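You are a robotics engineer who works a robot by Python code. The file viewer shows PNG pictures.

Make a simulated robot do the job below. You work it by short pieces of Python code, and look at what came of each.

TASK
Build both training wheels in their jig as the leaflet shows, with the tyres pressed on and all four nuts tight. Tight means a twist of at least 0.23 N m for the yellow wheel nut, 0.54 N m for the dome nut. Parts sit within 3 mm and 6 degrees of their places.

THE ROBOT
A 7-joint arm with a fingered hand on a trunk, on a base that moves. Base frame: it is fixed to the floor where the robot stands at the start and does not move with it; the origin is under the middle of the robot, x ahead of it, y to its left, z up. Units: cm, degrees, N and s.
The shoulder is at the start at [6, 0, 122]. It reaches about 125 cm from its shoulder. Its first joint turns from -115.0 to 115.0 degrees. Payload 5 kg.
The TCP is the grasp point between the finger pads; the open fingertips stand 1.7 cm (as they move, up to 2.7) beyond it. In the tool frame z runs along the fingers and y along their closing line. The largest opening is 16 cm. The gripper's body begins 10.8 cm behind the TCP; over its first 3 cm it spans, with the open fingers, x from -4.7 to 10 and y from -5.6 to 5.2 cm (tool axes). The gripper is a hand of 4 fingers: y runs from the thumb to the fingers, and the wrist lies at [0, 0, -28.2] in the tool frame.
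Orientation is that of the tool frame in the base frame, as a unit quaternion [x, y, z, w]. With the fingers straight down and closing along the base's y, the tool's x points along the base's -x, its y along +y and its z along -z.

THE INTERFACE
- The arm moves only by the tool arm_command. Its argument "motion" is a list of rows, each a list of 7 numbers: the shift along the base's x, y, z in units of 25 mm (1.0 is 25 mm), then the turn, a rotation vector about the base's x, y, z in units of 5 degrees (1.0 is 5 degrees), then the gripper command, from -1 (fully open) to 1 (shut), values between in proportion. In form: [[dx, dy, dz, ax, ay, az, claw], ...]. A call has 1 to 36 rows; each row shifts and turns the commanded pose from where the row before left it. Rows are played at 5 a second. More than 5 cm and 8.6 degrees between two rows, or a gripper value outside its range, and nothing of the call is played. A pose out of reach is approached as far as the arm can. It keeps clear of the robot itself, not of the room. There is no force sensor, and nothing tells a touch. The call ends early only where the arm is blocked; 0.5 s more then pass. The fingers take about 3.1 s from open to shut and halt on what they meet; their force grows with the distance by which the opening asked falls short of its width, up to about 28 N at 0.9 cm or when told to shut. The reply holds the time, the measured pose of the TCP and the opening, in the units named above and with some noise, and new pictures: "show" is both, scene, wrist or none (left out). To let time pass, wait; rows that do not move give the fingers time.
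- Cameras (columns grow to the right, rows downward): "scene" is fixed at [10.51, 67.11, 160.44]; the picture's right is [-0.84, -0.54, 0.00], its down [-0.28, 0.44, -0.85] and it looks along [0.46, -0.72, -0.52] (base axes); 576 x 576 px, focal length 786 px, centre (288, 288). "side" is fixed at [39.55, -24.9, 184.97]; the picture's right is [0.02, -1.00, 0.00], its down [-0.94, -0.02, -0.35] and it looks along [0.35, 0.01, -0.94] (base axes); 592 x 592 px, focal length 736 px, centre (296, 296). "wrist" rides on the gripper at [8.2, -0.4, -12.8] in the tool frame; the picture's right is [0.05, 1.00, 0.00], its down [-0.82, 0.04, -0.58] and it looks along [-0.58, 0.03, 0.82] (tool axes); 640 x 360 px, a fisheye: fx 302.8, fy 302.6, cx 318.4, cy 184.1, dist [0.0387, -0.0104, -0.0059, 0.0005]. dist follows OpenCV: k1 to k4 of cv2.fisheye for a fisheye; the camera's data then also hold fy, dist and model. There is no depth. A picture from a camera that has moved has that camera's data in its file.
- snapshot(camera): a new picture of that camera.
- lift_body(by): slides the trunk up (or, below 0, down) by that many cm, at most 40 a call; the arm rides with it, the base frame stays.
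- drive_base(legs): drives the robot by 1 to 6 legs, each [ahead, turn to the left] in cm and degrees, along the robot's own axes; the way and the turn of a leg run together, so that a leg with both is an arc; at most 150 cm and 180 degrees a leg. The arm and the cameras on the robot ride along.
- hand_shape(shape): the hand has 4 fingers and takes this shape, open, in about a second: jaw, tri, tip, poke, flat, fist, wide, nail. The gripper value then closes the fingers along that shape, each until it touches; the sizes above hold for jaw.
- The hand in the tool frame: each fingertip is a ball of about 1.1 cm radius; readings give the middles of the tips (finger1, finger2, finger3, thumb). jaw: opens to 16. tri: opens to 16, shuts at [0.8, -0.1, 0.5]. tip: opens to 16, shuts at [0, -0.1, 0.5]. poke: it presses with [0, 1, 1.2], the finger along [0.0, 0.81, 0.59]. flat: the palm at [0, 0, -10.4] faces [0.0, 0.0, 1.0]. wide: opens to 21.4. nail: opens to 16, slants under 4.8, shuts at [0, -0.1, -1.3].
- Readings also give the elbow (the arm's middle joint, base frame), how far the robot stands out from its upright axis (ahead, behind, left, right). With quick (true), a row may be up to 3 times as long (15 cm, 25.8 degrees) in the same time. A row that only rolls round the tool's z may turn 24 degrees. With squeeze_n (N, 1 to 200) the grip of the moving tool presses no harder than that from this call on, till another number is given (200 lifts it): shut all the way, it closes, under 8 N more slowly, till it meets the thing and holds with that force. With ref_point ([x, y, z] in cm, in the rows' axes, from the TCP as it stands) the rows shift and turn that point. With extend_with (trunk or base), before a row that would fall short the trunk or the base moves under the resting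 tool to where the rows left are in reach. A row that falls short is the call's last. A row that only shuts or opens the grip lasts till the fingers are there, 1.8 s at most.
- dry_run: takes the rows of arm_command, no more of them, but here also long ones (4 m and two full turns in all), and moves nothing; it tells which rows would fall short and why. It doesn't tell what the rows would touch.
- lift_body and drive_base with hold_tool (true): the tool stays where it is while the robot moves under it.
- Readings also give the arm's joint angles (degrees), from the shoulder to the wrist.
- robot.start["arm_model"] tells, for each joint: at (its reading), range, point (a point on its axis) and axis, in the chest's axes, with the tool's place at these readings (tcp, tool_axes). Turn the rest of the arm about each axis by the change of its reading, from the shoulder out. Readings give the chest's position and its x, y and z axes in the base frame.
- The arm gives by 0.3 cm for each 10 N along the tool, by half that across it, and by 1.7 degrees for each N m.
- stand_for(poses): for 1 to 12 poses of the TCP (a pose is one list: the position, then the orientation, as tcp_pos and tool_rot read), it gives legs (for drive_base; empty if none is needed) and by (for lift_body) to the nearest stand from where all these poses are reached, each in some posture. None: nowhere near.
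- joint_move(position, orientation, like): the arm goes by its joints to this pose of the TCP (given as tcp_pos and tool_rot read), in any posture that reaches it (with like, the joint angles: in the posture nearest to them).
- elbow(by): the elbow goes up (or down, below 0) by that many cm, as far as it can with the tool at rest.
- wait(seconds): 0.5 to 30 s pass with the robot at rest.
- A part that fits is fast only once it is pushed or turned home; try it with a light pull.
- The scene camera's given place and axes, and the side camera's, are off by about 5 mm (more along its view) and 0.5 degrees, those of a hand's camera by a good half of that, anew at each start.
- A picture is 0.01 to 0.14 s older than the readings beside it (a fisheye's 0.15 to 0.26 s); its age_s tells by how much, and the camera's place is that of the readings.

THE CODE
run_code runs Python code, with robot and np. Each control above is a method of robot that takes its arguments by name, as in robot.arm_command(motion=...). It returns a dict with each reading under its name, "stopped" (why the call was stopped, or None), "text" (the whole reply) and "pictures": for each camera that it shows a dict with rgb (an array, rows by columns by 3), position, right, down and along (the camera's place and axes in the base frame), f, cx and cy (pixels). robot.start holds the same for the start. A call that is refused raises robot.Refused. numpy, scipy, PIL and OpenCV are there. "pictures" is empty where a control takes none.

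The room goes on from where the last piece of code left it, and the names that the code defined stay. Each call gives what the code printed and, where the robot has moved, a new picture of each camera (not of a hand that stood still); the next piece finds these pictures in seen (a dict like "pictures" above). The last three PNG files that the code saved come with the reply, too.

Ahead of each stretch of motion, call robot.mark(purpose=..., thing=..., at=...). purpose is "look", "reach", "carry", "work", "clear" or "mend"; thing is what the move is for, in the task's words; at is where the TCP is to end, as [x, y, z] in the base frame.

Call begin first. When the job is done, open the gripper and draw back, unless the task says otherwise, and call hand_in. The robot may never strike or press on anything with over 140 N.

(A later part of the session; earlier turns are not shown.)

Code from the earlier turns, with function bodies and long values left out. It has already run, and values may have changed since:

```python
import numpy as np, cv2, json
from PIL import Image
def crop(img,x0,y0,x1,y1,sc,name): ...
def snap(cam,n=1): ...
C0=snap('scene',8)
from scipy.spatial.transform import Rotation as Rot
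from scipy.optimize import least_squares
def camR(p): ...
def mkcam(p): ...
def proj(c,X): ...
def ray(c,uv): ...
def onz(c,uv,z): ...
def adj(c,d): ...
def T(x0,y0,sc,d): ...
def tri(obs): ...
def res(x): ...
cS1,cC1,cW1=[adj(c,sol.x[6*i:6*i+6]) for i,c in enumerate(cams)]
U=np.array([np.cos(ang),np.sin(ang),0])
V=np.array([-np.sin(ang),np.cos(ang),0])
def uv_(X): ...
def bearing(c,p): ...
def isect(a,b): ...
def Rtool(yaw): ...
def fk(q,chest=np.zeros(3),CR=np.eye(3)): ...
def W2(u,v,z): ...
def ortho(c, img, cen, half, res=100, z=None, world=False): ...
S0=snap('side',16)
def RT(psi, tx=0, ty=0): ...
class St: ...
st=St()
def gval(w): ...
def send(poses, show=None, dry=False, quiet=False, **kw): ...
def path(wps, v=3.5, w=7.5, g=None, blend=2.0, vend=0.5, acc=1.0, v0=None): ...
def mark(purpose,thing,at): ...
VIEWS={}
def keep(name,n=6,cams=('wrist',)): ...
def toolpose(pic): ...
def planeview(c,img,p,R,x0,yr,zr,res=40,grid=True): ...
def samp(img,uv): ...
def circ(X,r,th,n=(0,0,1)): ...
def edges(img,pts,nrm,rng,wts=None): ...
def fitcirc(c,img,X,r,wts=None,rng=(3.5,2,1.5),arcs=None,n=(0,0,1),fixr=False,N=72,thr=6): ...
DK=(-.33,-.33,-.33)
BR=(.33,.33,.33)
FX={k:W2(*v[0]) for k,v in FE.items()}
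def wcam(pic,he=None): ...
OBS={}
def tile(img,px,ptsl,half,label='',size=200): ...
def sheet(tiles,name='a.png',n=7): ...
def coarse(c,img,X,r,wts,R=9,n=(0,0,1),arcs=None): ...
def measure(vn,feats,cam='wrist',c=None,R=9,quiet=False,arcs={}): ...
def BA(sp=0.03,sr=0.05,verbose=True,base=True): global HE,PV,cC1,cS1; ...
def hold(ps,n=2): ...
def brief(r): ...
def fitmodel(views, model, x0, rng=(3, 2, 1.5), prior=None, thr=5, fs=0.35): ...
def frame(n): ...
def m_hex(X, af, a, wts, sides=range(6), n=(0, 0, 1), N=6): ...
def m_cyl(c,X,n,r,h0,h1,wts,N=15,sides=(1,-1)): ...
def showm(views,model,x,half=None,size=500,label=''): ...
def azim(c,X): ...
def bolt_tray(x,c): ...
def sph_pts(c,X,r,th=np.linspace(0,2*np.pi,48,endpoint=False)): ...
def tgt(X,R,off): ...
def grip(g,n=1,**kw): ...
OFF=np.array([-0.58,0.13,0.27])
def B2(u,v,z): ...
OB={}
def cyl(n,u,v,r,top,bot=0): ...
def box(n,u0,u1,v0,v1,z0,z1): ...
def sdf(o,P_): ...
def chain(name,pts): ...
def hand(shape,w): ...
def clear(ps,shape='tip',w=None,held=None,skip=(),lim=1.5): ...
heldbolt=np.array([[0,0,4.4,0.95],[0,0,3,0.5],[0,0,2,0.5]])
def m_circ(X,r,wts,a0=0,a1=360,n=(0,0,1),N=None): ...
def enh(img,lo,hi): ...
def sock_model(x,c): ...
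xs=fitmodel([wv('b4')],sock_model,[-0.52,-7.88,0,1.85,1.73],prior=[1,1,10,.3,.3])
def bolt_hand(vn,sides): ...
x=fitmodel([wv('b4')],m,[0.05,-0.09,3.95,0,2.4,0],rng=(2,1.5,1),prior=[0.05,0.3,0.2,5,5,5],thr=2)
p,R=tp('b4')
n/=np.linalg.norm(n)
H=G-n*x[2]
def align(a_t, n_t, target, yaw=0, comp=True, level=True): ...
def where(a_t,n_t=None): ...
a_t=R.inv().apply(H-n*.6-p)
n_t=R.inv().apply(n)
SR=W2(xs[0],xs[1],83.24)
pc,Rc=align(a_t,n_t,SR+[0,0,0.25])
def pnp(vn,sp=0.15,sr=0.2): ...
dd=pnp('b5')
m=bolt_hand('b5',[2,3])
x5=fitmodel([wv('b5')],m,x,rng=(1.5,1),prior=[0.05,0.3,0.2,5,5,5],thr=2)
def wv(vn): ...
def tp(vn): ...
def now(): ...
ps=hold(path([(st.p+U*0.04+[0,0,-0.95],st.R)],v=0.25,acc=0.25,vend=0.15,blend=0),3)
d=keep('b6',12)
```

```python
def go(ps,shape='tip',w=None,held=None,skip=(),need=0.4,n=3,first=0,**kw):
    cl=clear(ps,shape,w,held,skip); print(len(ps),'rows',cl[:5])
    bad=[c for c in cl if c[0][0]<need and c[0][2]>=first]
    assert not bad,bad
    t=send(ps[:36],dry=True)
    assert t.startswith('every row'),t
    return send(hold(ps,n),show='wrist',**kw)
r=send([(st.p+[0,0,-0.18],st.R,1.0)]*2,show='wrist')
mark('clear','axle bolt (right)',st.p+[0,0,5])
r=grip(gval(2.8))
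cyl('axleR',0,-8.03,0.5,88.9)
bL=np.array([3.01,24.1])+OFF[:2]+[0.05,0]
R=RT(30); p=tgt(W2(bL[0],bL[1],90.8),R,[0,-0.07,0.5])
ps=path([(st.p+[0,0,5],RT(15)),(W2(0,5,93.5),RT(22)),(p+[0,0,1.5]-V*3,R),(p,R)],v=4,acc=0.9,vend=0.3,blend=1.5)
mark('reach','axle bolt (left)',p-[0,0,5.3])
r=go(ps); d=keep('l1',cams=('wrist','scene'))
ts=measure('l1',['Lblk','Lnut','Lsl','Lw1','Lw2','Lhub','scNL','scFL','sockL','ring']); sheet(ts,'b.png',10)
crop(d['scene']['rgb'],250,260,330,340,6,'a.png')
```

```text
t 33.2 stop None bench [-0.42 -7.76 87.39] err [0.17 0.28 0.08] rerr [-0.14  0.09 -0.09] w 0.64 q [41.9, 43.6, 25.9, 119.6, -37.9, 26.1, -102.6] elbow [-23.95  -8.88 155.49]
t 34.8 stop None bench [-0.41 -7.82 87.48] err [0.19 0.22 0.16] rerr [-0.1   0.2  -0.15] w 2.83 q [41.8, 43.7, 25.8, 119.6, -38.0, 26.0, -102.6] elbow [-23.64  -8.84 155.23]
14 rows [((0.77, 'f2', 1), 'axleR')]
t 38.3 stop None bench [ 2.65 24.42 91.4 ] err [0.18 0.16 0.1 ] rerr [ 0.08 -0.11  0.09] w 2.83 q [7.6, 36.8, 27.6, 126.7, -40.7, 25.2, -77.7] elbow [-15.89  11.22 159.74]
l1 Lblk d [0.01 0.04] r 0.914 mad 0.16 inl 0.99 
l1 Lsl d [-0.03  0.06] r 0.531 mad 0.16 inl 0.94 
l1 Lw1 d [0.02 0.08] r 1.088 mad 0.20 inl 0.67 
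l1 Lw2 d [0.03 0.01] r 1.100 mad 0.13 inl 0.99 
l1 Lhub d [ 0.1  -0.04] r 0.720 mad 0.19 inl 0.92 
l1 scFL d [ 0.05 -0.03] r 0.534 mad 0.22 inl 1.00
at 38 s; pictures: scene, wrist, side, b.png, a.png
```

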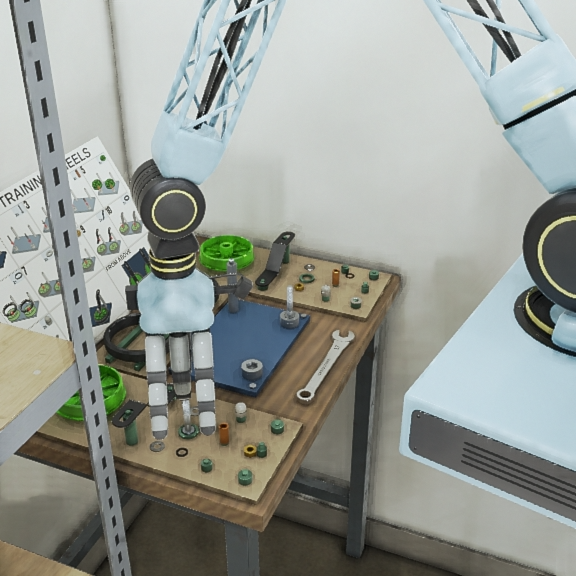

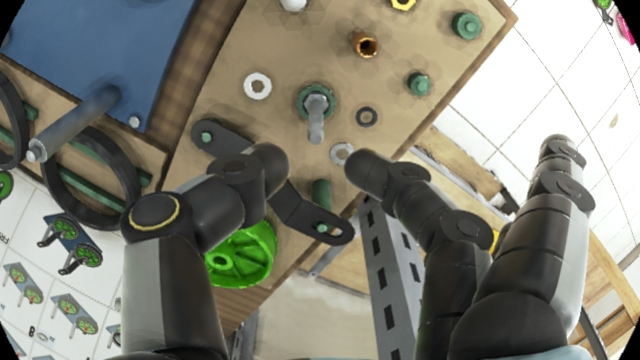

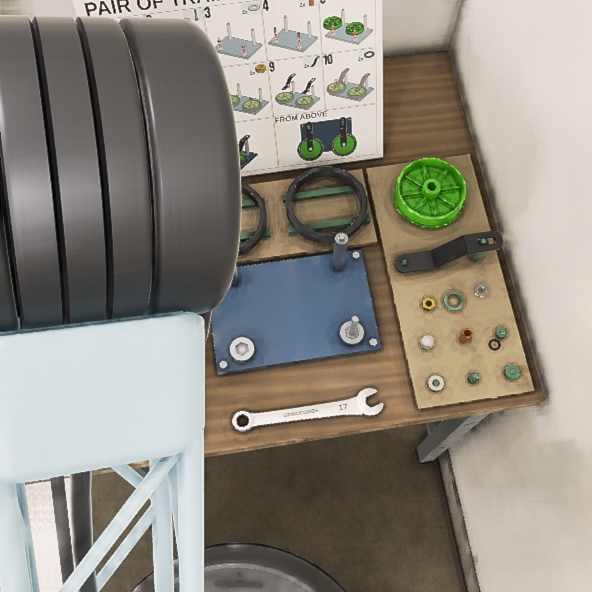

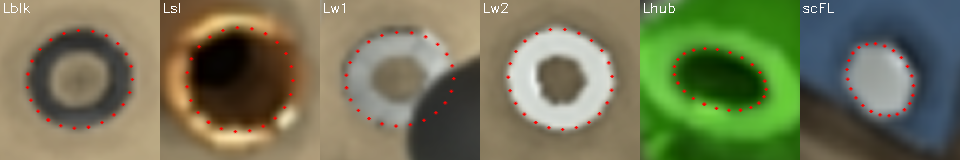

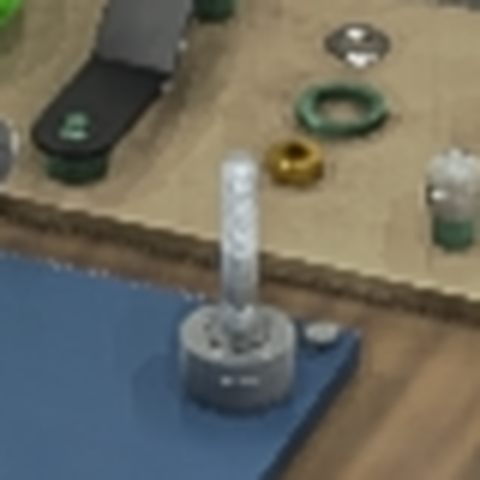

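```python
def BA2(verbose=False):
    BA(0.08,0.1,verbose=verbose,base=False)
    for vn in PV: VIEWS[vn]['fix']=PV[vn]
    for vn in PV:
        p,R=tp(vn); print(vn,'true-cmd',p-VIEWS[vn]['cmd'],(R*VIEWS[vn]['R'].inv()).as_rotvec(degrees=True),'fix',PV[vn])
import time; t0=time.time(); BA2(); print(time.time()-t0)
for f in FX: print(f,uv_(FX[f]),end='; ')
vs=[wv('l1'),(cS1,S0['rgb'])]
boltL=fitmodel(vs,bolt_tray,[2.5,24.25,81.6,0,1.71,5.94,0.43],rng=(3,2,1.5),prior=[1,1,.1,20,.1,.2,.1])
sheet(showm(vs,bolt_tray,boltL),'a.png')
```

```text
cost 20.4 n 88 HE [ 0.28 -0.04 -0.04 -0.18  0.05 -0.12] sd [0.08 0.06 0.25 0.08 0.12 0.12] base [0. 0. 0.]
b1 true-cmd [ 0.14  0.01 -0.04] [-0.18 -0.08  0.06] fix [-0.02 -0.03  0.03 -0.01 -0.   -0.01]
b3 true-cmd [ 0.09 -0.06  0.09] [-0.05 -0.01 -0.01] fix [ 0.   -0.03 -0.07  0.    0.03 -0.01]
b4 true-cmd [0.11 0.17 0.05] [ 0.17  0.23 -0.19] fix [-0.01 -0.05 -0.02  0.01  0.01 -0.  ]
b5 true-cmd [ 0.11  0.18 -0.01] [-0.16  0.16 -0.12] fix [ 0.04  0.09  0.14  0.   -0.09 -0.07]
b6 true-cmd [0.1  0.14 0.02] [-0.19  0.18 -0.15] fix [-0.05 -0.    0.05  0.01  0.04  0.  ]
h2 true-cmd [-0.47 -0.85  0.05] [ 0.04 -0.25 -0.71] fix [ 0.03  0.05 -0.04  0.04 -0.02  0.04]
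l1 true-cmd [ 0.18  0.16 -0.  ] [ 0.07 -0.09  0.14] fix [ 0.01 -0.01 -0.1  -0.01  0.02  0.05]
start true-cmd [ 0.01 -0.01  0.06] [ 0.01 -0.04  0.01] fix [ 0.01  0.    0.03  0.01 -0.04  0.01]
4.551425218582153
sockR [-0.5  -7.9  83.13]; sockL [-0.5   8.13 83.13]; Rw2 [ -9.5  -18.39  82.31]; Rblk [ -4.96 -28.4   81.09]; Lblk [ 1.3  28.39 81.09]; Rw1 [  3.68 -28.52  81.17]; Lw1 [ 5.25 28.73 81.17]; Lw2 [ 3.8  19.6  81.17]; Rnut [  2.6  -20.11  81.8 ]; Lnut [-7.86 24.72 81.8 ]; scNR [ -1.99 -10.9   81.67]; scNL [-1.97 11.14 81.67]; scFR [ 12.03 -10.9   81.67]; scFL [12.03 11.13 81.67]; Rsl [ -3.49 -23.96  84.38]; Lsl [-3.51 24.27 84.39]; Rhub [ 20.06 -23.9   85.02]; Lhub [20.06 24.15 85.02]; ring [-10.38   9.46  81.25]; fit n 147 mad 0.17 inl 0.85 x [2.52, 24.265, 81.651, -0.062, 1.788, 5.806, 0.454] sd [0.041, 0.027, 0.128, 2.471, 0.046, 0.101, 0.026]
at 38 s; pictures: a.png
```

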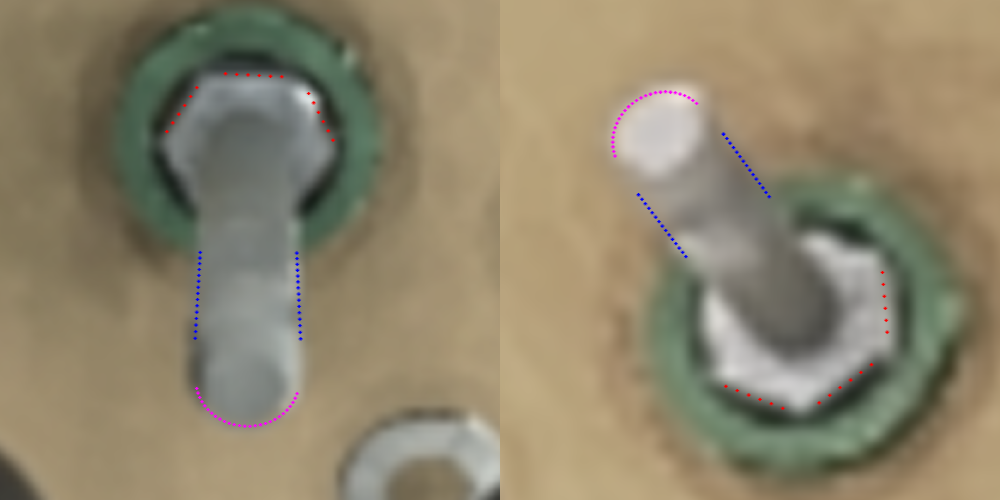

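```python
st.p=st.p+[0.12,0.1,0.02]; OFF=np.array([-0.5,0.12,0.17])
del OB['boltL']
R=RT(30); p=tgt(W2(boltL[0],boltL[1],85.5),R,[0,-0.07,0.5])
r=go(path([(p,R)],v=2.0,acc=0.7,vend=0.3),n=1,skip=('cupL',))
r=grip(1.0,2,squeeze_n=10); assert 0.4<r['width']<1.0
SL=FX['sockL'].copy()
R2=RT(30,tx=-2.5); print(R2.apply([0,np.sin(np.radians(2.5)),-1]))
p2=tgt(SL+[0,0,0.7],R2,[0.03,-0.29,5.05])
ps=path([(st.p+[0,0,3.2],R),(W2(1.5,20,90.2),R2),(p2+[0,0,1.0]+V*2,R2),(p2,R2)],v=3,acc=0.6,vend=0.3,blend=1.2)
mark('carry','axle bolt (left)',p2-[0,0,1.4])
r=go(ps,w=1,held=heldbolt,first=3,skip=('cupL','trayL','table'),need=0.2); d=keep('l2',16)
ts=measure('l2',['sockL','scNL','Lnut','Lblk','Lsl','Lw1','Lw2','ring','scNR','scFR','scFL','Lhub','Rw2'],arcs={'sockL':[(90,330)]}); sheet(ts,'b.png',10)
d['fix']=pnp('l2')
def sock_model(x,c):
    S=W2(x[0],x[1],FX['sockL'][2]); 
    return [m_circ(S,x[4],DK,90,330),m_hex(S,x[3],x[2],BR,[2,3,4],N=4)]
xs=fitmodel([wv('l2')],sock_model,[-0.5,8.13,0,1.85,1.71],prior=[1,1,10,.3,.3])
m=bolt_hand('l2',[2,3,4])
x=fitmodel([wv('l2')],m,[0.02,-0.09,3.95,0,2.5,0],rng=(3,2,1.5,1),prior=[0.05,0.3,0.15,5,5,3],thr=2)
c,img=wv('l2'); sheet([tile(enh(img,40,200),(313,150),[],55,'',700),tile(enh(img,40,200),(313,150),[proj(c,q[0]) for q in m(x,c)+sock_model(xs,c)[1:]],55,'',700)],'a.png')
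```

```text
5 rows []
t 39.6 stop None bench [ 2.62 24.34 85.98] err [ 0.13  0.04 -0.02] rerr [ 0.12 -0.06  0.04] w 2.83 q [2.4, 42.0, 21.1, 126.0, -45.6, 19.6, -73.2] elbow [-12.43  13.04 156.42]
t 41.7 stop None bench [ 2.61 24.35 85.98] err [ 0.12  0.04 -0.02] rerr [ 0.09 -0.08  0.07] w 0.59 q [2.3, 41.9, 21.0, 126.0, -45.6, 19.6, -73.1] elbow [-12.43  13.04 156.42]
[ 0. -0.  1.]
12 rows [((0.3, 'held', 11), 'sockL')]
t 44.9 stop None bench [-0.57  8.15 88.81] err [-0.05 -0.07 -0.08] rerr [ 0.15 -0.07  0.15] w 0.56 q [28.5, 39.7, 28.5, 127.9, -42.7, 23.8, -95.9] elbow [-19.38  -1.02 158.27]
l2 sockL d [-0.07 -0.13] r 1.707 mad 0.13 inl 0.65 
l2 scNL d [-0.09 -0.14] r 0.530 mad 0.15 inl 0.96 
l2 Lnut d [-0.95  0.64] r 0.664 mad 0.20 inl 0.40 BAD
l2 Lblk d [0.92 1.64] r 0.628 mad 0.10 inl 0.43 BAD
l2 Lsl d [-0.05 -0.29] r 0.429 mad 0.22 inl 0.88 
l2 Lw2 d [-1.3  -0.81] r 2.112 mad 0.22 inl 0.18 BAD
l2 ring d [-0.04 -0.12] r 0.923 mad 0.14 inl 0.78 
l2 scFR d [-0.06 -0.14] r 0.558 mad 0.18 inl 0.86 
l2 scFL d [-0.06 -0.14] r 0.529 mad 0.11 inl 1.00 
l2 Lhub d [-0.1  -0.12] r 0.706 mad 0.20 inl 1.00 
l2 pnp [0.1  0.08 0.07 0.1  0.18 0.06] rms px 0.20 sd [0.04 0.03 0.04 0.07 0.1  0.05]
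fit n 52 mad 0.11 inl 0.96 x [-0.487, 8.126, 3.566, 1.832, 1.713] sd [0.01, 0.007, 3.036, 0.027, 0.007]
fit n 39 mad 0.21 inl 0.95 x [0.055, -0.094, 3.861, -0.339, 2.613, 2.457] sd [0.09, 0.012, 0.138, 0.533, 0.206, 2.326]
at 45 s; pictures: scene, wrist, side, b.png, a.png
```

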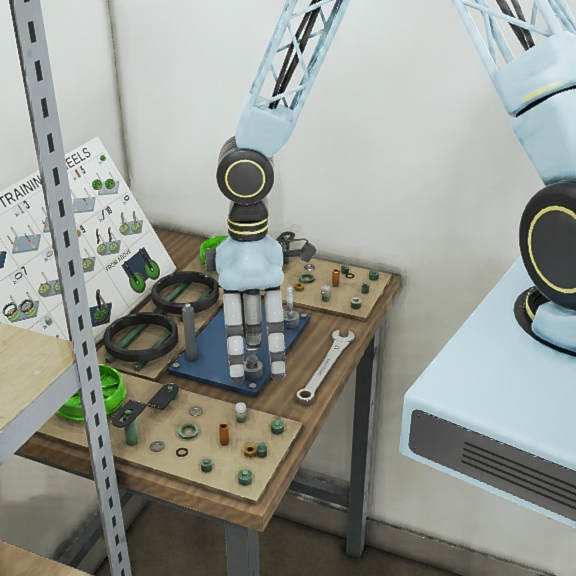

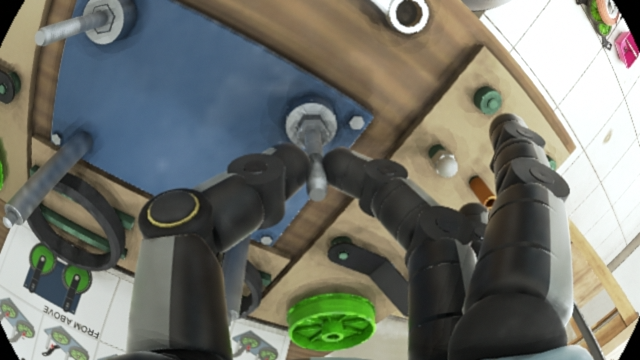

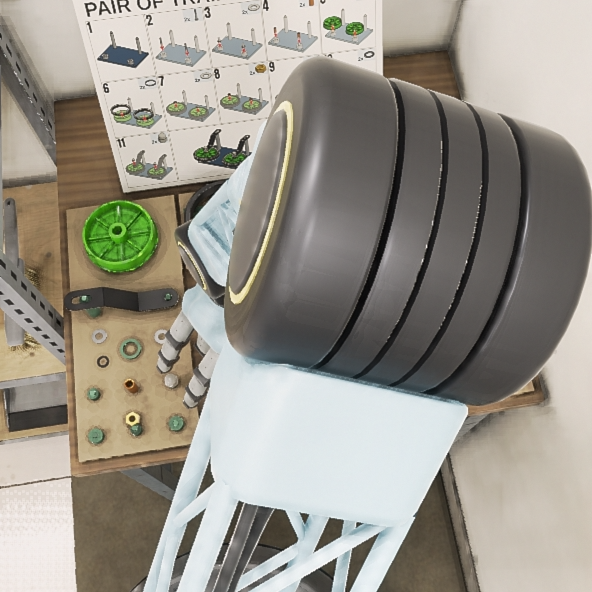

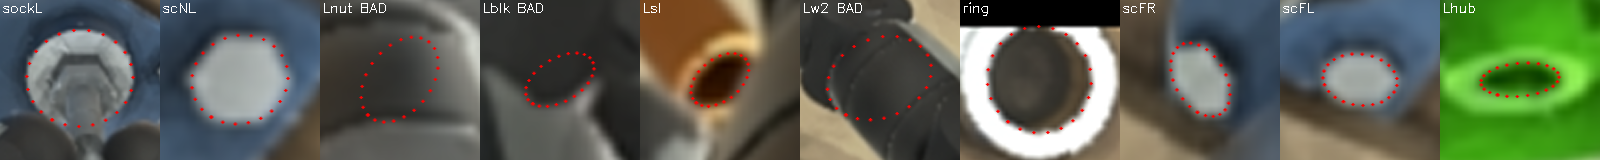

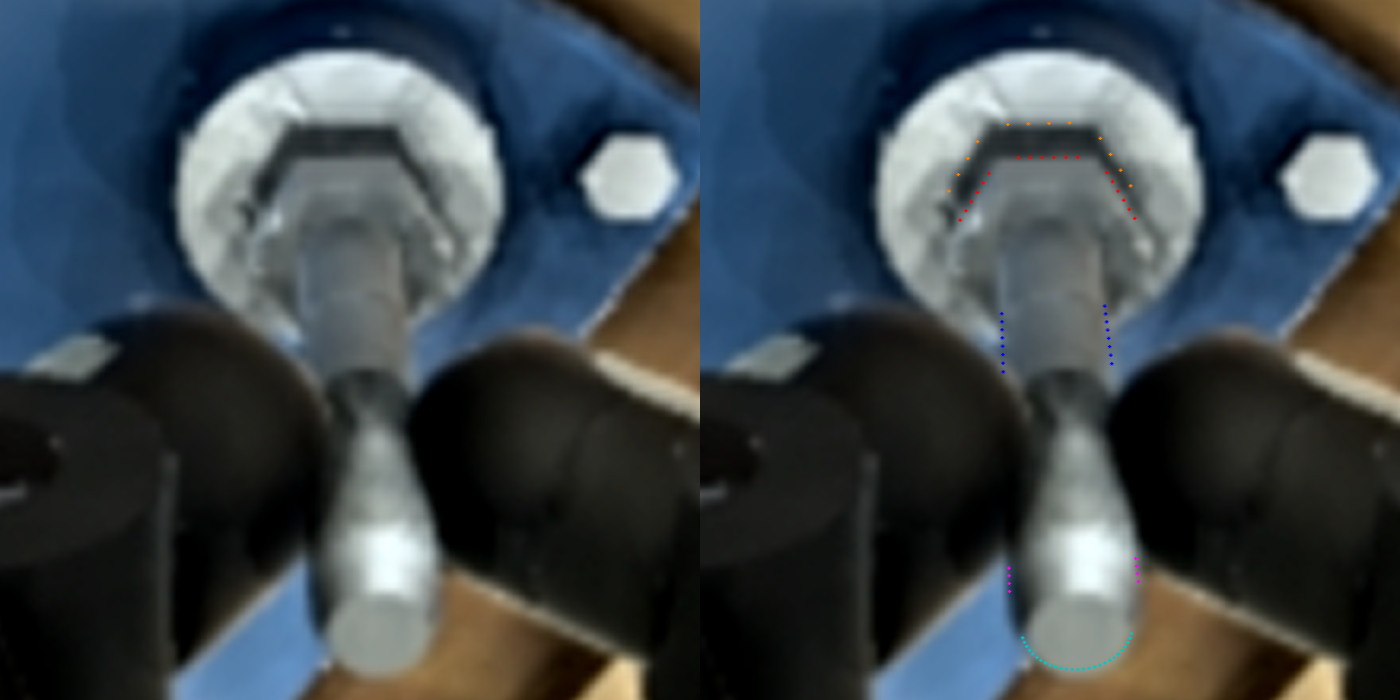

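```python
OBS.pop(('l2','wrist','Lsl'),None)
n_t=np.array([np.tan(np.radians(x[3])),np.tan(np.radians(x[4])),-1]); n_t/=np.linalg.norm(n_t); a_t=np.array([x[0],x[1],0.5])-n_t*(x[2]+0.6)
where(a_t,n_t)
SL=W2(xs[0],xs[1],FX['sockL'][2])
pc,Rc=align(a_t,n_t,SL+[0,0,0.35])
ps=[(pc,Rc,1.0)]+[(pc+[0,0,-dz],Rc,1.0) for dz in (0.2,0.4,0.6,0.8,1.0,1.18)]
r=send(hold(ps,3),show='wrist'); d=keep('l3',12)
ts=measure('l3',['sockL','scNL','ring','scFR','scFL','Lhub'],arcs={'sockL':[(110,310)]},quiet=True); d['fix']=pnp('l3'); where(a_t,n_t); print('true-cmd',now()[0]-st.p)
sheet([tile(enh(d['wrist']['rgb'],40,200),(313,150),[],55,'',600)],'a.png')
```

```text
part at [-0.53  8.16 83.91] lean u,v deg [ 0.3 -0. ]
t 47.0 stop None bench [-0.48  8.21 87.17] err [ 0.01  0.04 -0.12] rerr [0.16 0.34 0.09] w 0.55 q [26.9, 41.3, 26.5, 127.6, -44.2, 22.2, -94.6] elbow [-18.36  -0.67 156.95]
l3 pnp [-0.   -0.02  0.05 -0.01  0.01  0.04] rms px 0.15 sd [0.04 0.03 0.04 0.08 0.11 0.05]
part at [-0.52  8.1  82.25] lean u,v deg [0.26 0.06]
true-cmd [-0.    0.02 -0.07]
at 47 s; pictures: scene, wrist, side, a.png
```

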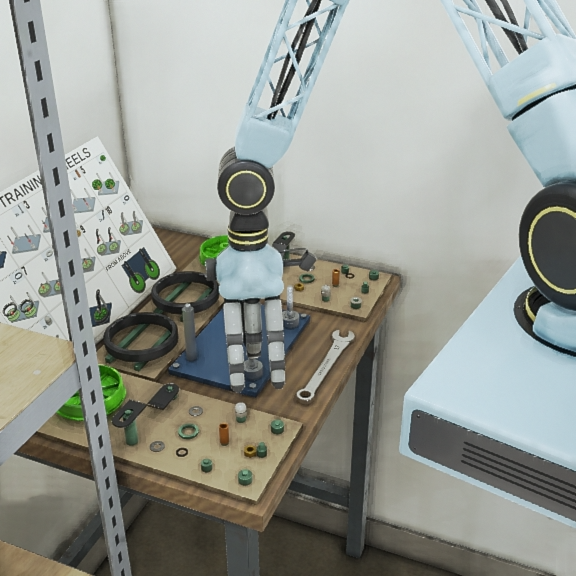

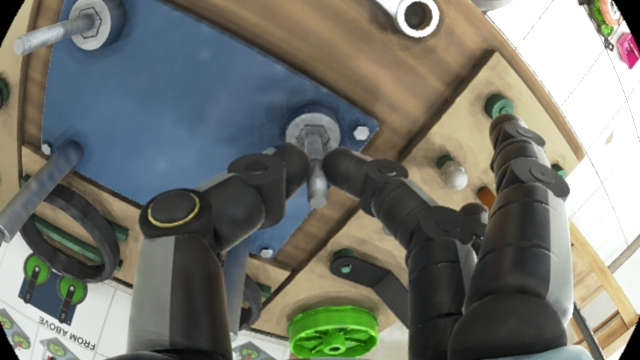

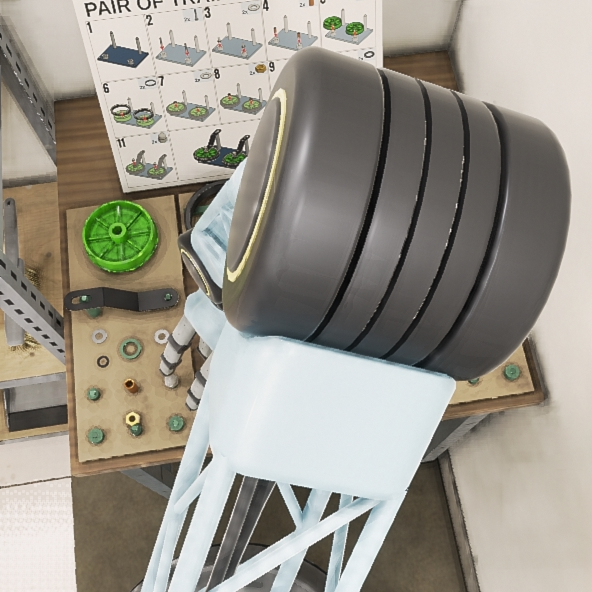

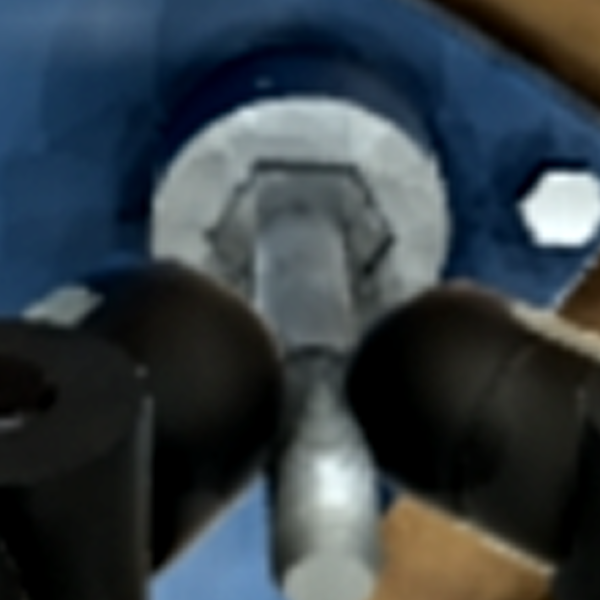

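```python
mark('clear','axle bolt (left)',st.p+[0,0,6])
r=grip(gval(2.8))
cyl('axleL',0,8.03,0.5,88.9)
ps=path([(st.p+[0,0,5],RT(30)),(W2(1.5,13,95),RT(45))],v=3,acc=0.9,vend=0.4,blend=1.5)
r=go(ps); d=keep('l4',8,cams=('wrist','scene'))
r=robot.hand_shape(shape='nail'); st.last=r; st.g=-1.0; print(r['text'])
crop(d['scene']['rgb'],220,270,330,390,6,'a.png'); crop(d['wrist']['rgb'],0,0,400,200,3,'b.png')
```

```text
t 48.5 stop None bench [-0.47  8.21 87.19] err [ 0.01  0.04 -0.1 ] rerr [0.15 0.32 0.1 ] w 2.72 q [26.9, 41.3, 26.5, 127.6, -44.2, 22.2, -94.6] elbow [-17.94  -0.58 156.95]
7 rows [((0.88, 'f2', 1), 'axleL')]
t 50.6 stop None bench [ 1.65 13.11 94.94] err [ 0.13  0.14 -0.06] rerr [-0.02  0.03 -0.02] w 2.72 q [27.8, 34.3, 36.5, 127.9, -41.9, 30.3, -104.2] elbow [-22.02   2.34 161.2 ]
t: 51.5
tcp_pos: [70.85, -11.25, 94.82]
tool_rot: [-0.459, 0.888, -0.001, -0.002]
width: 15.95
shape: nail
fingertips: [[2.99, 12.57, -1.5], [0.06, 8.86, 0.7], [-3.06, 12.52, -1.51], [-0.02, -9.03, 0.52]]
joint angles: [27.8, 34.3, 36.5, 127.9, -41.9, 30.3, -104.2]
elbow: [49.31, -25.72, 161.2]
trunk travel left (down, up): [-57.5, 41.5]
robot x, y, heading: [15.02, -12.83, -1.1]
stands out: [65.5, 31.0, 35.0, 35.0]
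chest position: [14.82, -12.94, 122.0]
chest axes: [[0.9999, -0.0162, -0.0001], [0.0162, 0.9999, 0.0], [0.0001, 0.0, 1.0]]
at 52 s; pictures: scene, wrist, side, a.png, b.png
```

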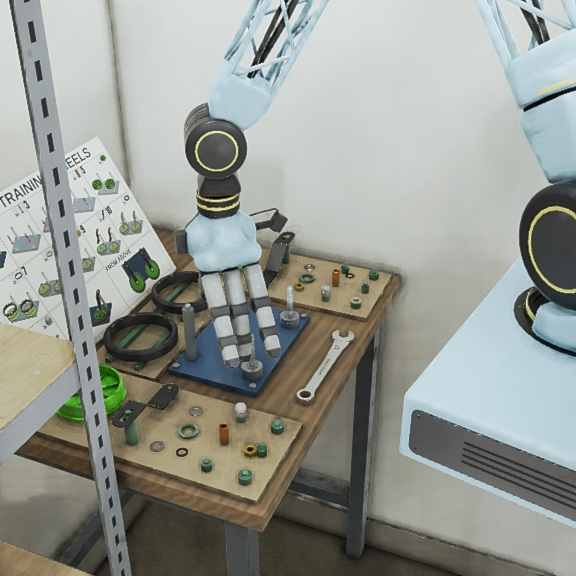

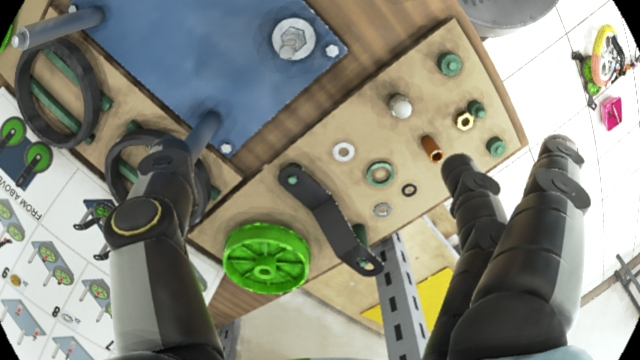

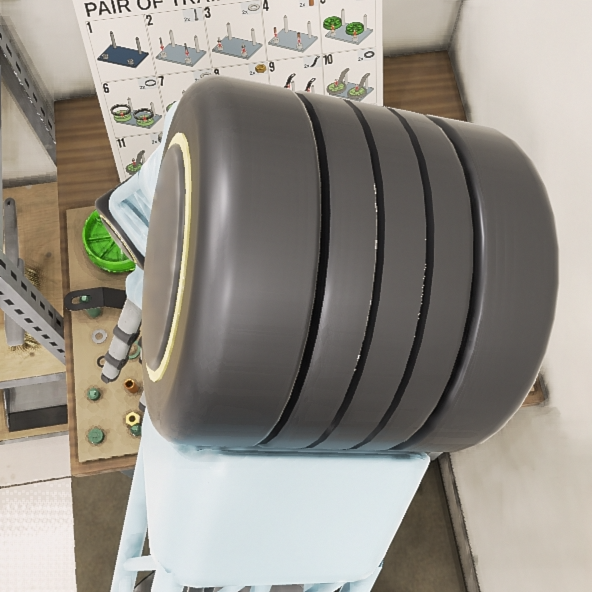

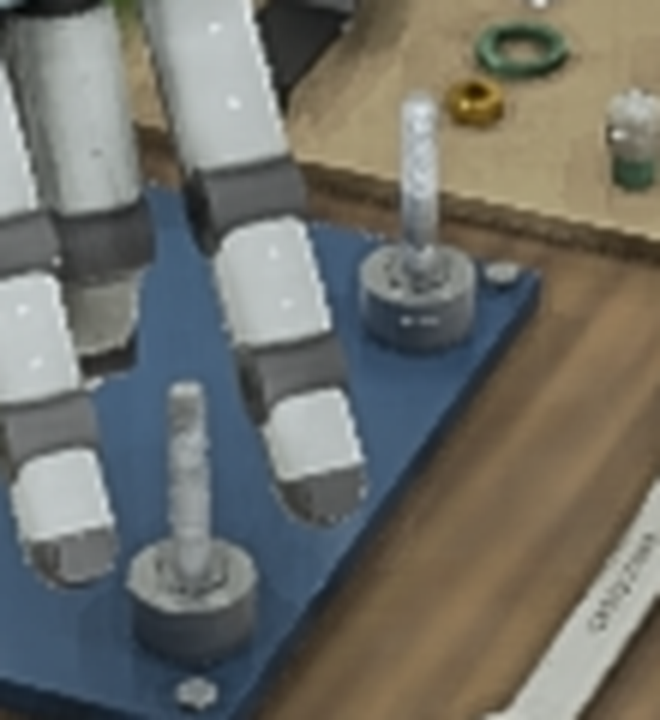

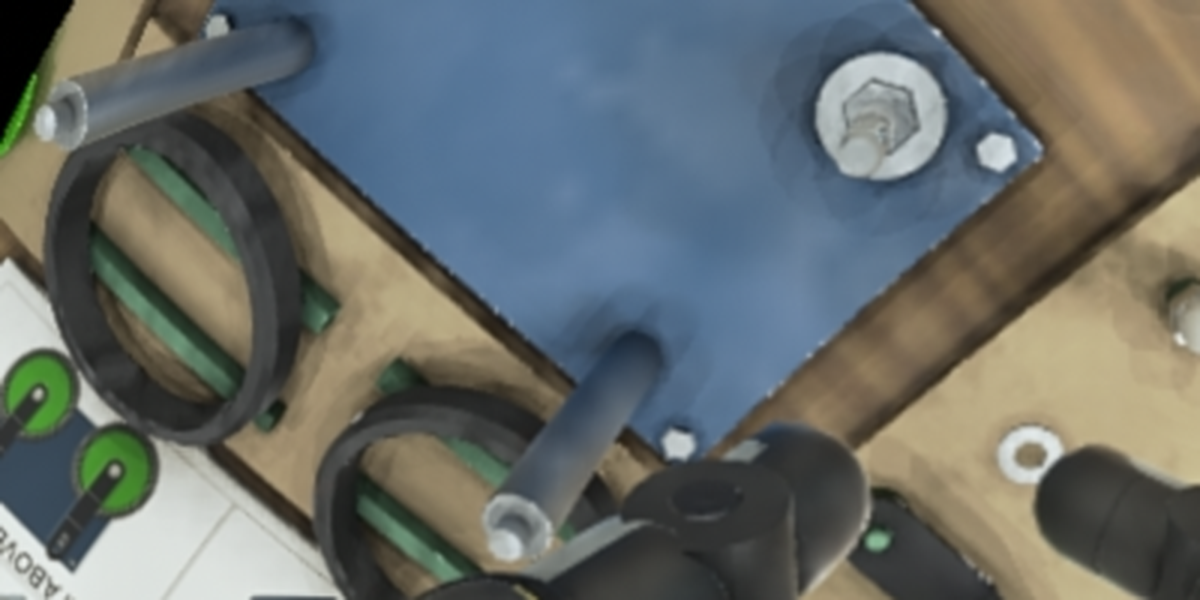

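```python
d=keep('n0',8)
for vn in ('l4','n0'):
    measure(vn,['sockL','scNL','scFL','Lw2','Lblk','Lnut','Lsl','Lw1','Lhub'] if vn=='n0' else ['sockL','scNL','scFL','Lw2'],quiet=True)
for k_ in [k for k in OBS if k[0] in('b5','l3','l4')]: del OBS[k_]
BA2()
VIEWS['l4']['fix']=VIEWS['n0']['fix']+np.r_[wcam(VIEWS['n0']['wrist'])['pos']-wcam(VIEWS['l4']['wrist'])['pos'],(Rot.from_matrix(wcam(VIEWS['n0']['wrist'])['R']@wcam(VIEWS['l4']['wrist'])['R'].T)).as_rotvec(degrees=True)]
def axle_model(S,spec):
    def m(x,c):
        Tp=W2(x[0],x[1],x[2]); n=Tp-S; L=np.linalg.norm(n); n/=L; az=azim(c,Tp); out=[]
        h0=spec.get(id(c),2.5)
        if h0: out.append(m_cyl(c,S,n,0.485,h0,5.2,None,12))
        out.append(m_circ(Tp,0.41,None,az+100,az+260,n,N=20))
        return out
    return m
sc=(cC1,VIEWS['l4']['scene']['rgb'])
vs=[wv('l2'),sc]; mR=axle_model(FX['sockR'],{})
aR=fitmodel(vs,mR,[-0.5,-7.9,89.0],rng=(3,2,1.5)); ts=showm(vs,mR,aR,size=400)
vs=[wv('n0'),sc]; mL=axle_model(FX['sockL'],{id(vs[0][0]):4.0})
aL=fitmodel(vs,mL,[-0.5,8.13,89.0],rng=(3,2,1.5)); ts+=showm(vs,mL,aL,size=400)
sheet(ts,'a.png'); print(uv_(FX['sockR']),uv_(FX['sockL']))
```

```text
cost 19.6 n 94 HE [ 0.27 -0.03 -0.06 -0.2   0.06 -0.13] sd [0.07 0.06 0.25 0.07 0.11 0.12] base [ 0. -0.  0.]
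b1 true-cmd [ 0.14  0.01 -0.04] [-0.17 -0.08  0.05] fix [-0.02 -0.03  0.03 -0.01 -0.   -0.02]
b3 true-cmd [ 0.09 -0.05  0.1 ] [-0.05 -0.01 -0.  ] fix [ 0.   -0.02 -0.06  0.01  0.03 -0.01]
b4 true-cmd [0.13 0.18 0.06] [ 0.15  0.21 -0.21] fix [ 0.   -0.04 -0.01 -0.01 -0.01 -0.03]
b6 true-cmd [0.11 0.14 0.04] [-0.21  0.15 -0.17] fix [-0.04  0.01  0.06 -0.01  0.01 -0.02]
h2 true-cmd [-0.47 -0.84  0.05] [ 0.04 -0.25 -0.72] fix [ 0.03  0.06 -0.03  0.04 -0.02  0.03]
l1 true-cmd [ 0.2   0.15 -0.  ] [ 0.06 -0.1   0.13] fix [ 0.03 -0.02 -0.1  -0.02  0.01  0.04]
l2 true-cmd [ 0.01  0.05 -0.05] [ 0.2  -0.07  0.14] fix [ 0.06  0.11  0.02  0.04  0.01 -0.  ]
n0 true-cmd [ 0.05  0.12 -0.02] [-0.01  0.03 -0.01] fix [-0.07 -0.03  0.04  0.01  0.    0.01]
start true-cmd [ 0.02 -0.01  0.07] [ 0.01 -0.06  0.01] fix [ 0.02 -0.    0.04  0.01 -0.06  0.01]
fit n 85 mad 0.26 inl 0.74 x [-0.326, -8.144, 88.843] sd [0.08, 0.136, 0.135]
fit n 77 mad 0.16 inl 0.87 x [-0.426, 8.098, 89.082] sd [0.012, 0.009, 0.025]
[-0.48 -7.88 83.16] [-0.48  8.13 83.16]
at 52 s; pictures: a.png
```

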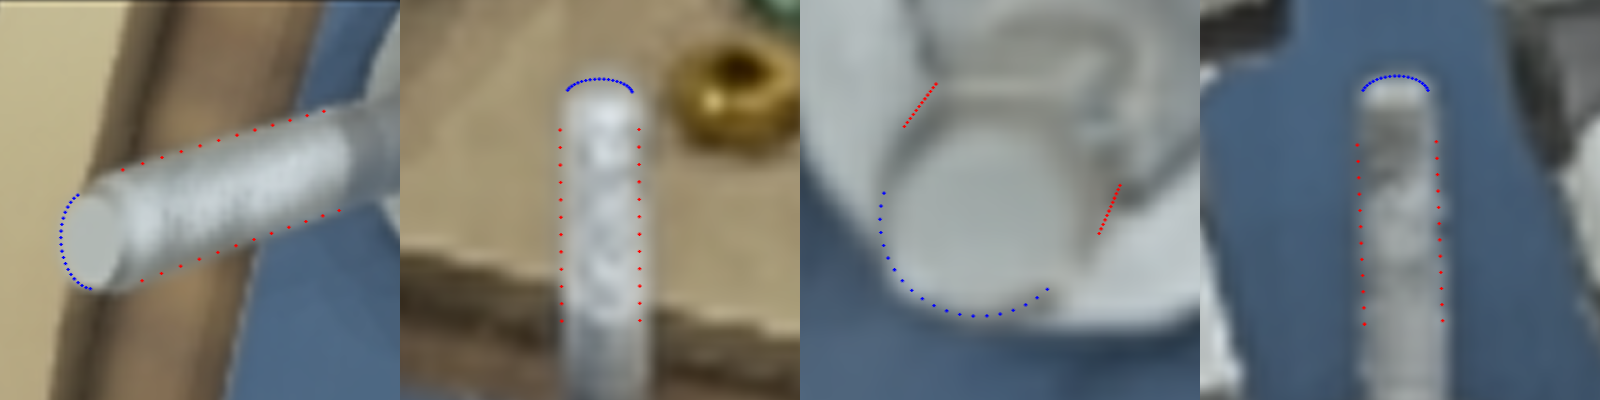

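```python
OFF=np.array([-0.48,0.125,0.19])
R=RT(10); w2=FX['Lw2'].copy()
p=tgt(w2*[1,1,0]+[0,0,89.5],R,[0,-0.07,0])
mark('reach','washer (left)',w2)
ps=path([(p+[0,0,4],RT(15)),(p,R)],v=2.0,w=5,acc=0.7,vend=0.3,g=gval(3.2))
r=go(ps,n=3,w=8); print(r['fingertips']); d=keep('n1',8,cams=('wrist','scene'))
p_,R_=toolpose(d['wrist'])
Image.fromarray(planeview(wcam(d['wrist']),d['wrist']['rgb'],p_,R_,0,(-9,9),(-9,3),60)).save('b.png')
crop(d['wrist']['rgb'],200,60,440,260,4,'a.png')
```

```text
10 rows [((1.38, 'idle', 9), 'shelf')]
t 54.6 stop None bench [ 3.92 19.7  89.4 ] err [ 0.13  0.06 -0.1 ] rerr [0.22 0.01 0.28] w 3.44 q [8.6, 38.4, 22.4, 125.2, -36.9, 22.9, -66.8] elbow [-15.14  10.24 158.52]
[[2.99, 12.57, -1.5], [0.05, 2.75, -1.22], [-3.06, 12.52, -1.51], [-0.02, -3.31, -1.42]]
at 55 s; pictures: scene, wrist, side, b.png, a.png
```

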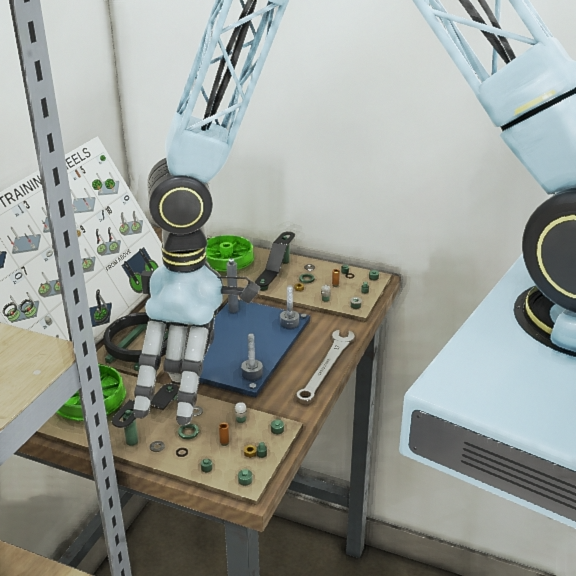

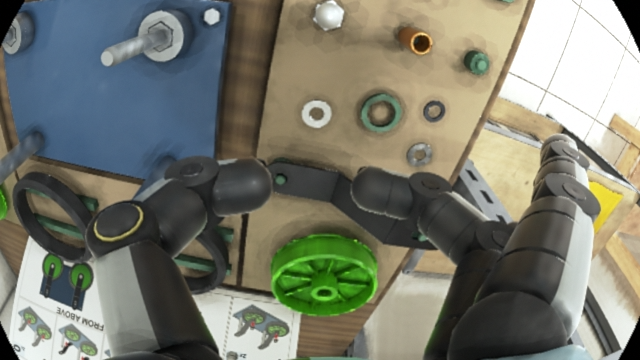

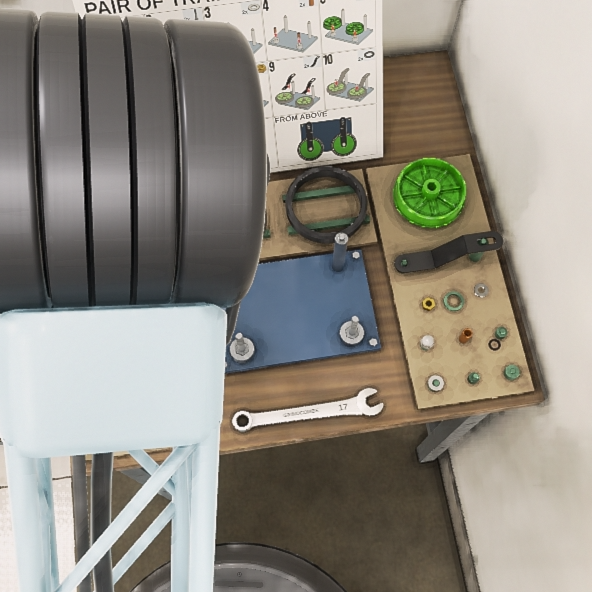

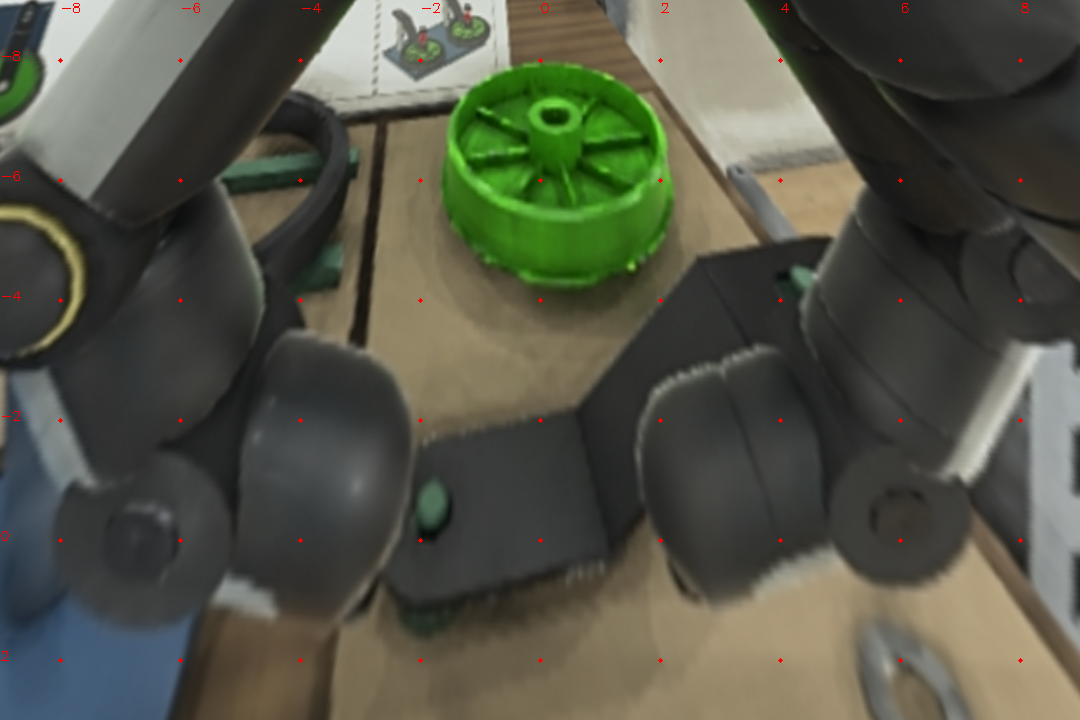

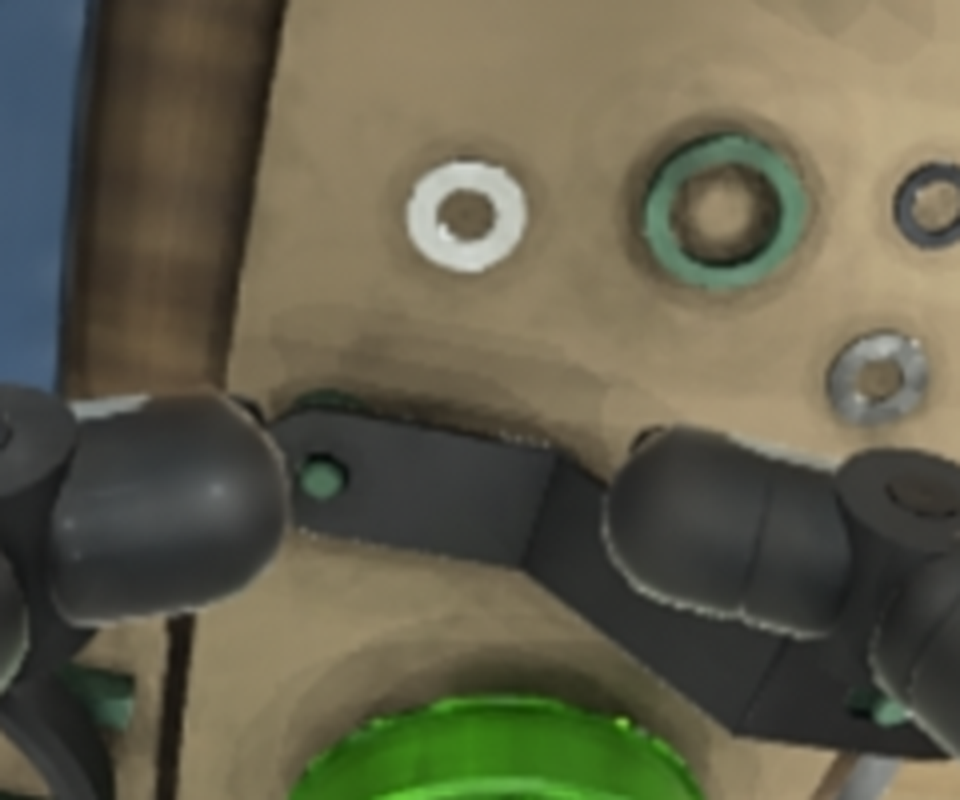

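```python
measure('n1',['sockL','scNL','Lw2','Lblk','Lsl','Lw1','Lhub'],quiet=True); VIEWS['n1']['fix']=pnp('n1')
GT=(0.9,-0.3,-0.3)
def cupm(x,c): return [m_circ(W2(x[0],x[1],x[2]),x[3],GT,azim(c,W2(x[0],x[1],x[2]))+100,azim(c,W2(x[0],x[1],x[2]))+260,N=26), m_circ(W2(x[0],x[1],x[4]),x[3],(0.6,0.3,0),azim(c,W2(x[0],x[1],x[2]))-70,azim(c,W2(x[0],x[1],x[2]))+70,N=24)]
vs=[wv('n1'),wv('n0'),(cC1,VIEWS['l4']['scene']['rgb'])]
xc=fitmodel(vs,cupm,[2.52,24.25,81.4,1.5,80.95],prior=[.05,.05,1,1,1]); ts=showm(vs,cupm,xc,size=300)
def seg(a,b,ref,wts,N=12):
    a=np.array(a);b=np.array(b); P_=a+(b-a)*np.linspace(0,1,N)[:,None]; return (P_,np.tile(b-a,(N,1)),P_+np.array(ref),wts)
def brm(sg):
    def m(x,c):
        u0,hw,zl,zh,v1,v2,ve,vs_=x; f=lambda u,v,z:W2(u,0.125+sg*v,z); o=[]
        for s_ in (1,-1):
            o+=[seg(f(u0+s_*hw,18.2,zl),f(u0+s_*hw,v1-.2,zl),-s_*U,BR),seg(f(u0+s_*hw,v1+.3,zl+(zh-zl)*.3/(v2-v1)),f(u0+s_*hw,v2-.3,zh-(zh-zl)*.3/(v2-v1)),-s_*U,BR),seg(f(u0+s_*hw,v2+.2,zh),f(u0+s_*hw,30.3,zh),-s_*U,BR)]
        o.append(m_circ(f(u0,ve-hw,zh),hw,BR,sg*90-80,sg*90+80,N=16)); o.append(m_circ(f(u0,vs_+hw,zl),hw,BR,-sg*90-80,-sg*90+80,N=16))
        return o
    return m
vs=[wv('n0'),(cS1,S0['rgb']),(cC1,C0['rgb'])]
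xb=fitmodel(vs,brm(1),[9.3,1.55,82.6,86.5,22.2,26.4,32.3,16.3],rng=(4,3,2,1.5)); ts2=showm(vs,brm(1),xb,size=450)
sheet(ts2,'a.png'); sheet(ts,'b.png')
crop(VIEWS['l1']['wrist']['rgb'],330,170,470,360,4,'c.png')
```

```text
n1 pnp [-0.12 -0.11  0.08 -0.04  0.04 -0.14] rms px 0.08 sd [0.04 0.05 0.02 0.12 0.11 0.05]
fit n 144 mad 0.13 inl 0.94 x [2.53, 24.246, 81.391, 1.541, 81.109] sd [0.009, 0.008, 0.032, 0.013, 0.026]
fit n 290 mad 0.23 inl 0.84 x [9.263, 1.535, 82.352, 86.374, 22.262, 26.338, 32.099, 16.308] sd [0.012, 0.007, 0.024, 0.018, 0.069, 0.06, 0.024, 0.021]
at 55 s; pictures: a.png, b.png, c.png
```

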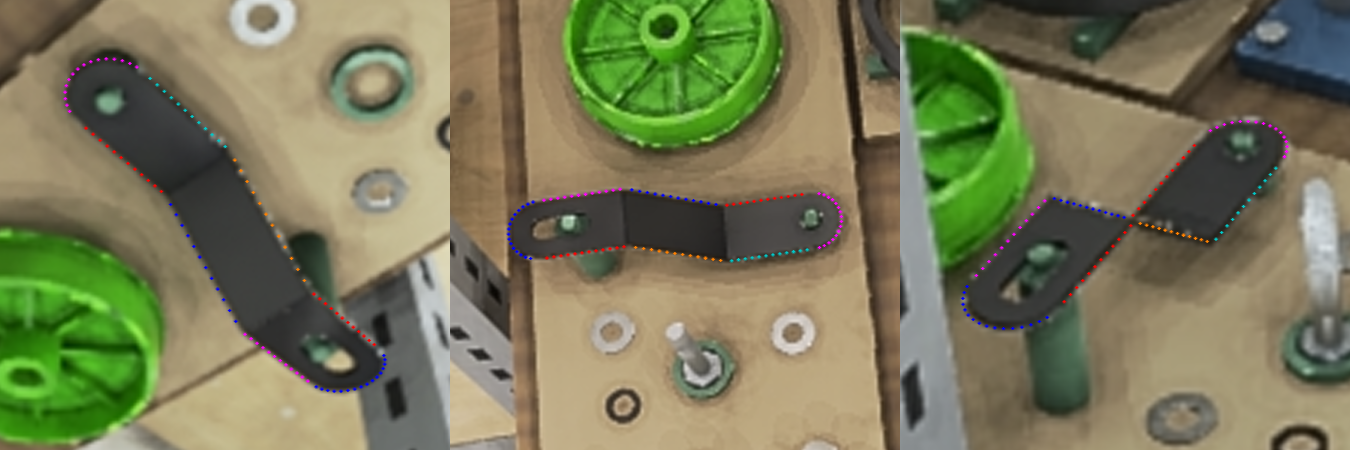

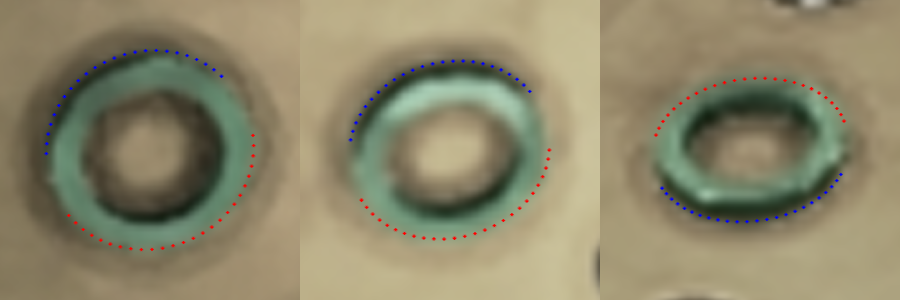

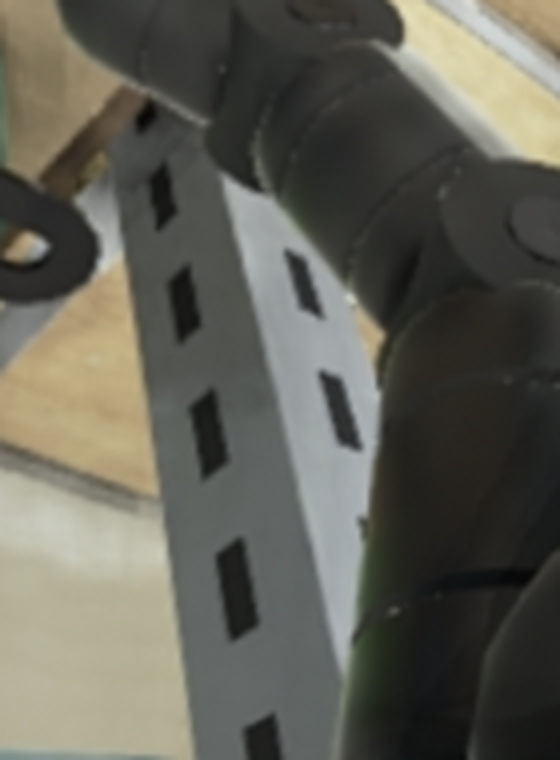

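```python
c1=wv('l1')[0]
for pw,ps_ in [((415,337.5),(0,590/2.2)),((385,215),(0,590/2.2)),((378,355),(0,520/2.2))]:
    q=isect(bearing(c1,np.array(pw,float)),bearing(cS1,np.array(ps_,float))); print(uv_([q[0],q[1],0]))
for pw,pc_ in [((415,337.5),(95/2.2,0)),((415,337.5),(20/2.2,0))]:
    q=isect(bearing(c1,np.array(pw,float)),bearing(cC1,np.array(pc_,float))); print('scene',uv_([q[0],q[1],0]))
def drawv(c,img,lines,sc=2):
    im=cv2.resize(img,None,fx=sc,fy=sc,interpolation=cv2.INTER_CUBIC)
    for a,b in lines:
        P_=np.array([W2(*(np.array(a)+(np.array(b)-np.array(a))*f)) for f in np.linspace(0,1,30)])
        for q in proj(c,P_):
            if np.all(np.abs(q)<2000): cv2.circle(im,(int(q[0]*sc),int(q[1]*sc)),1,(255,0,0),-1)
    return im
L=[((8,35,60),(8,35,110)),((11.5,35,60),(11.5,35,110)),((8,38.5,60),(8,38.5,110))]
Image.fromarray(np.hstack([drawv(*wv('n0'),L,3)[600:,1000:1500],drawv(*wv('l1'),L,3)[600:,900:1400],drawv(cS1,S0['rgb'],L,3)[700:1180,:300]])).save('a.png')
```

```text
[ 6.3  33.69  0.  ]
[ 6.46 33.81  0.  ]
[ 7.64 31.75  0.  ]
scene [ 7.73 35.53  0.  ]
scene [ 9.69 38.07  0.  ]
at 55 s; pictures: a.png
```

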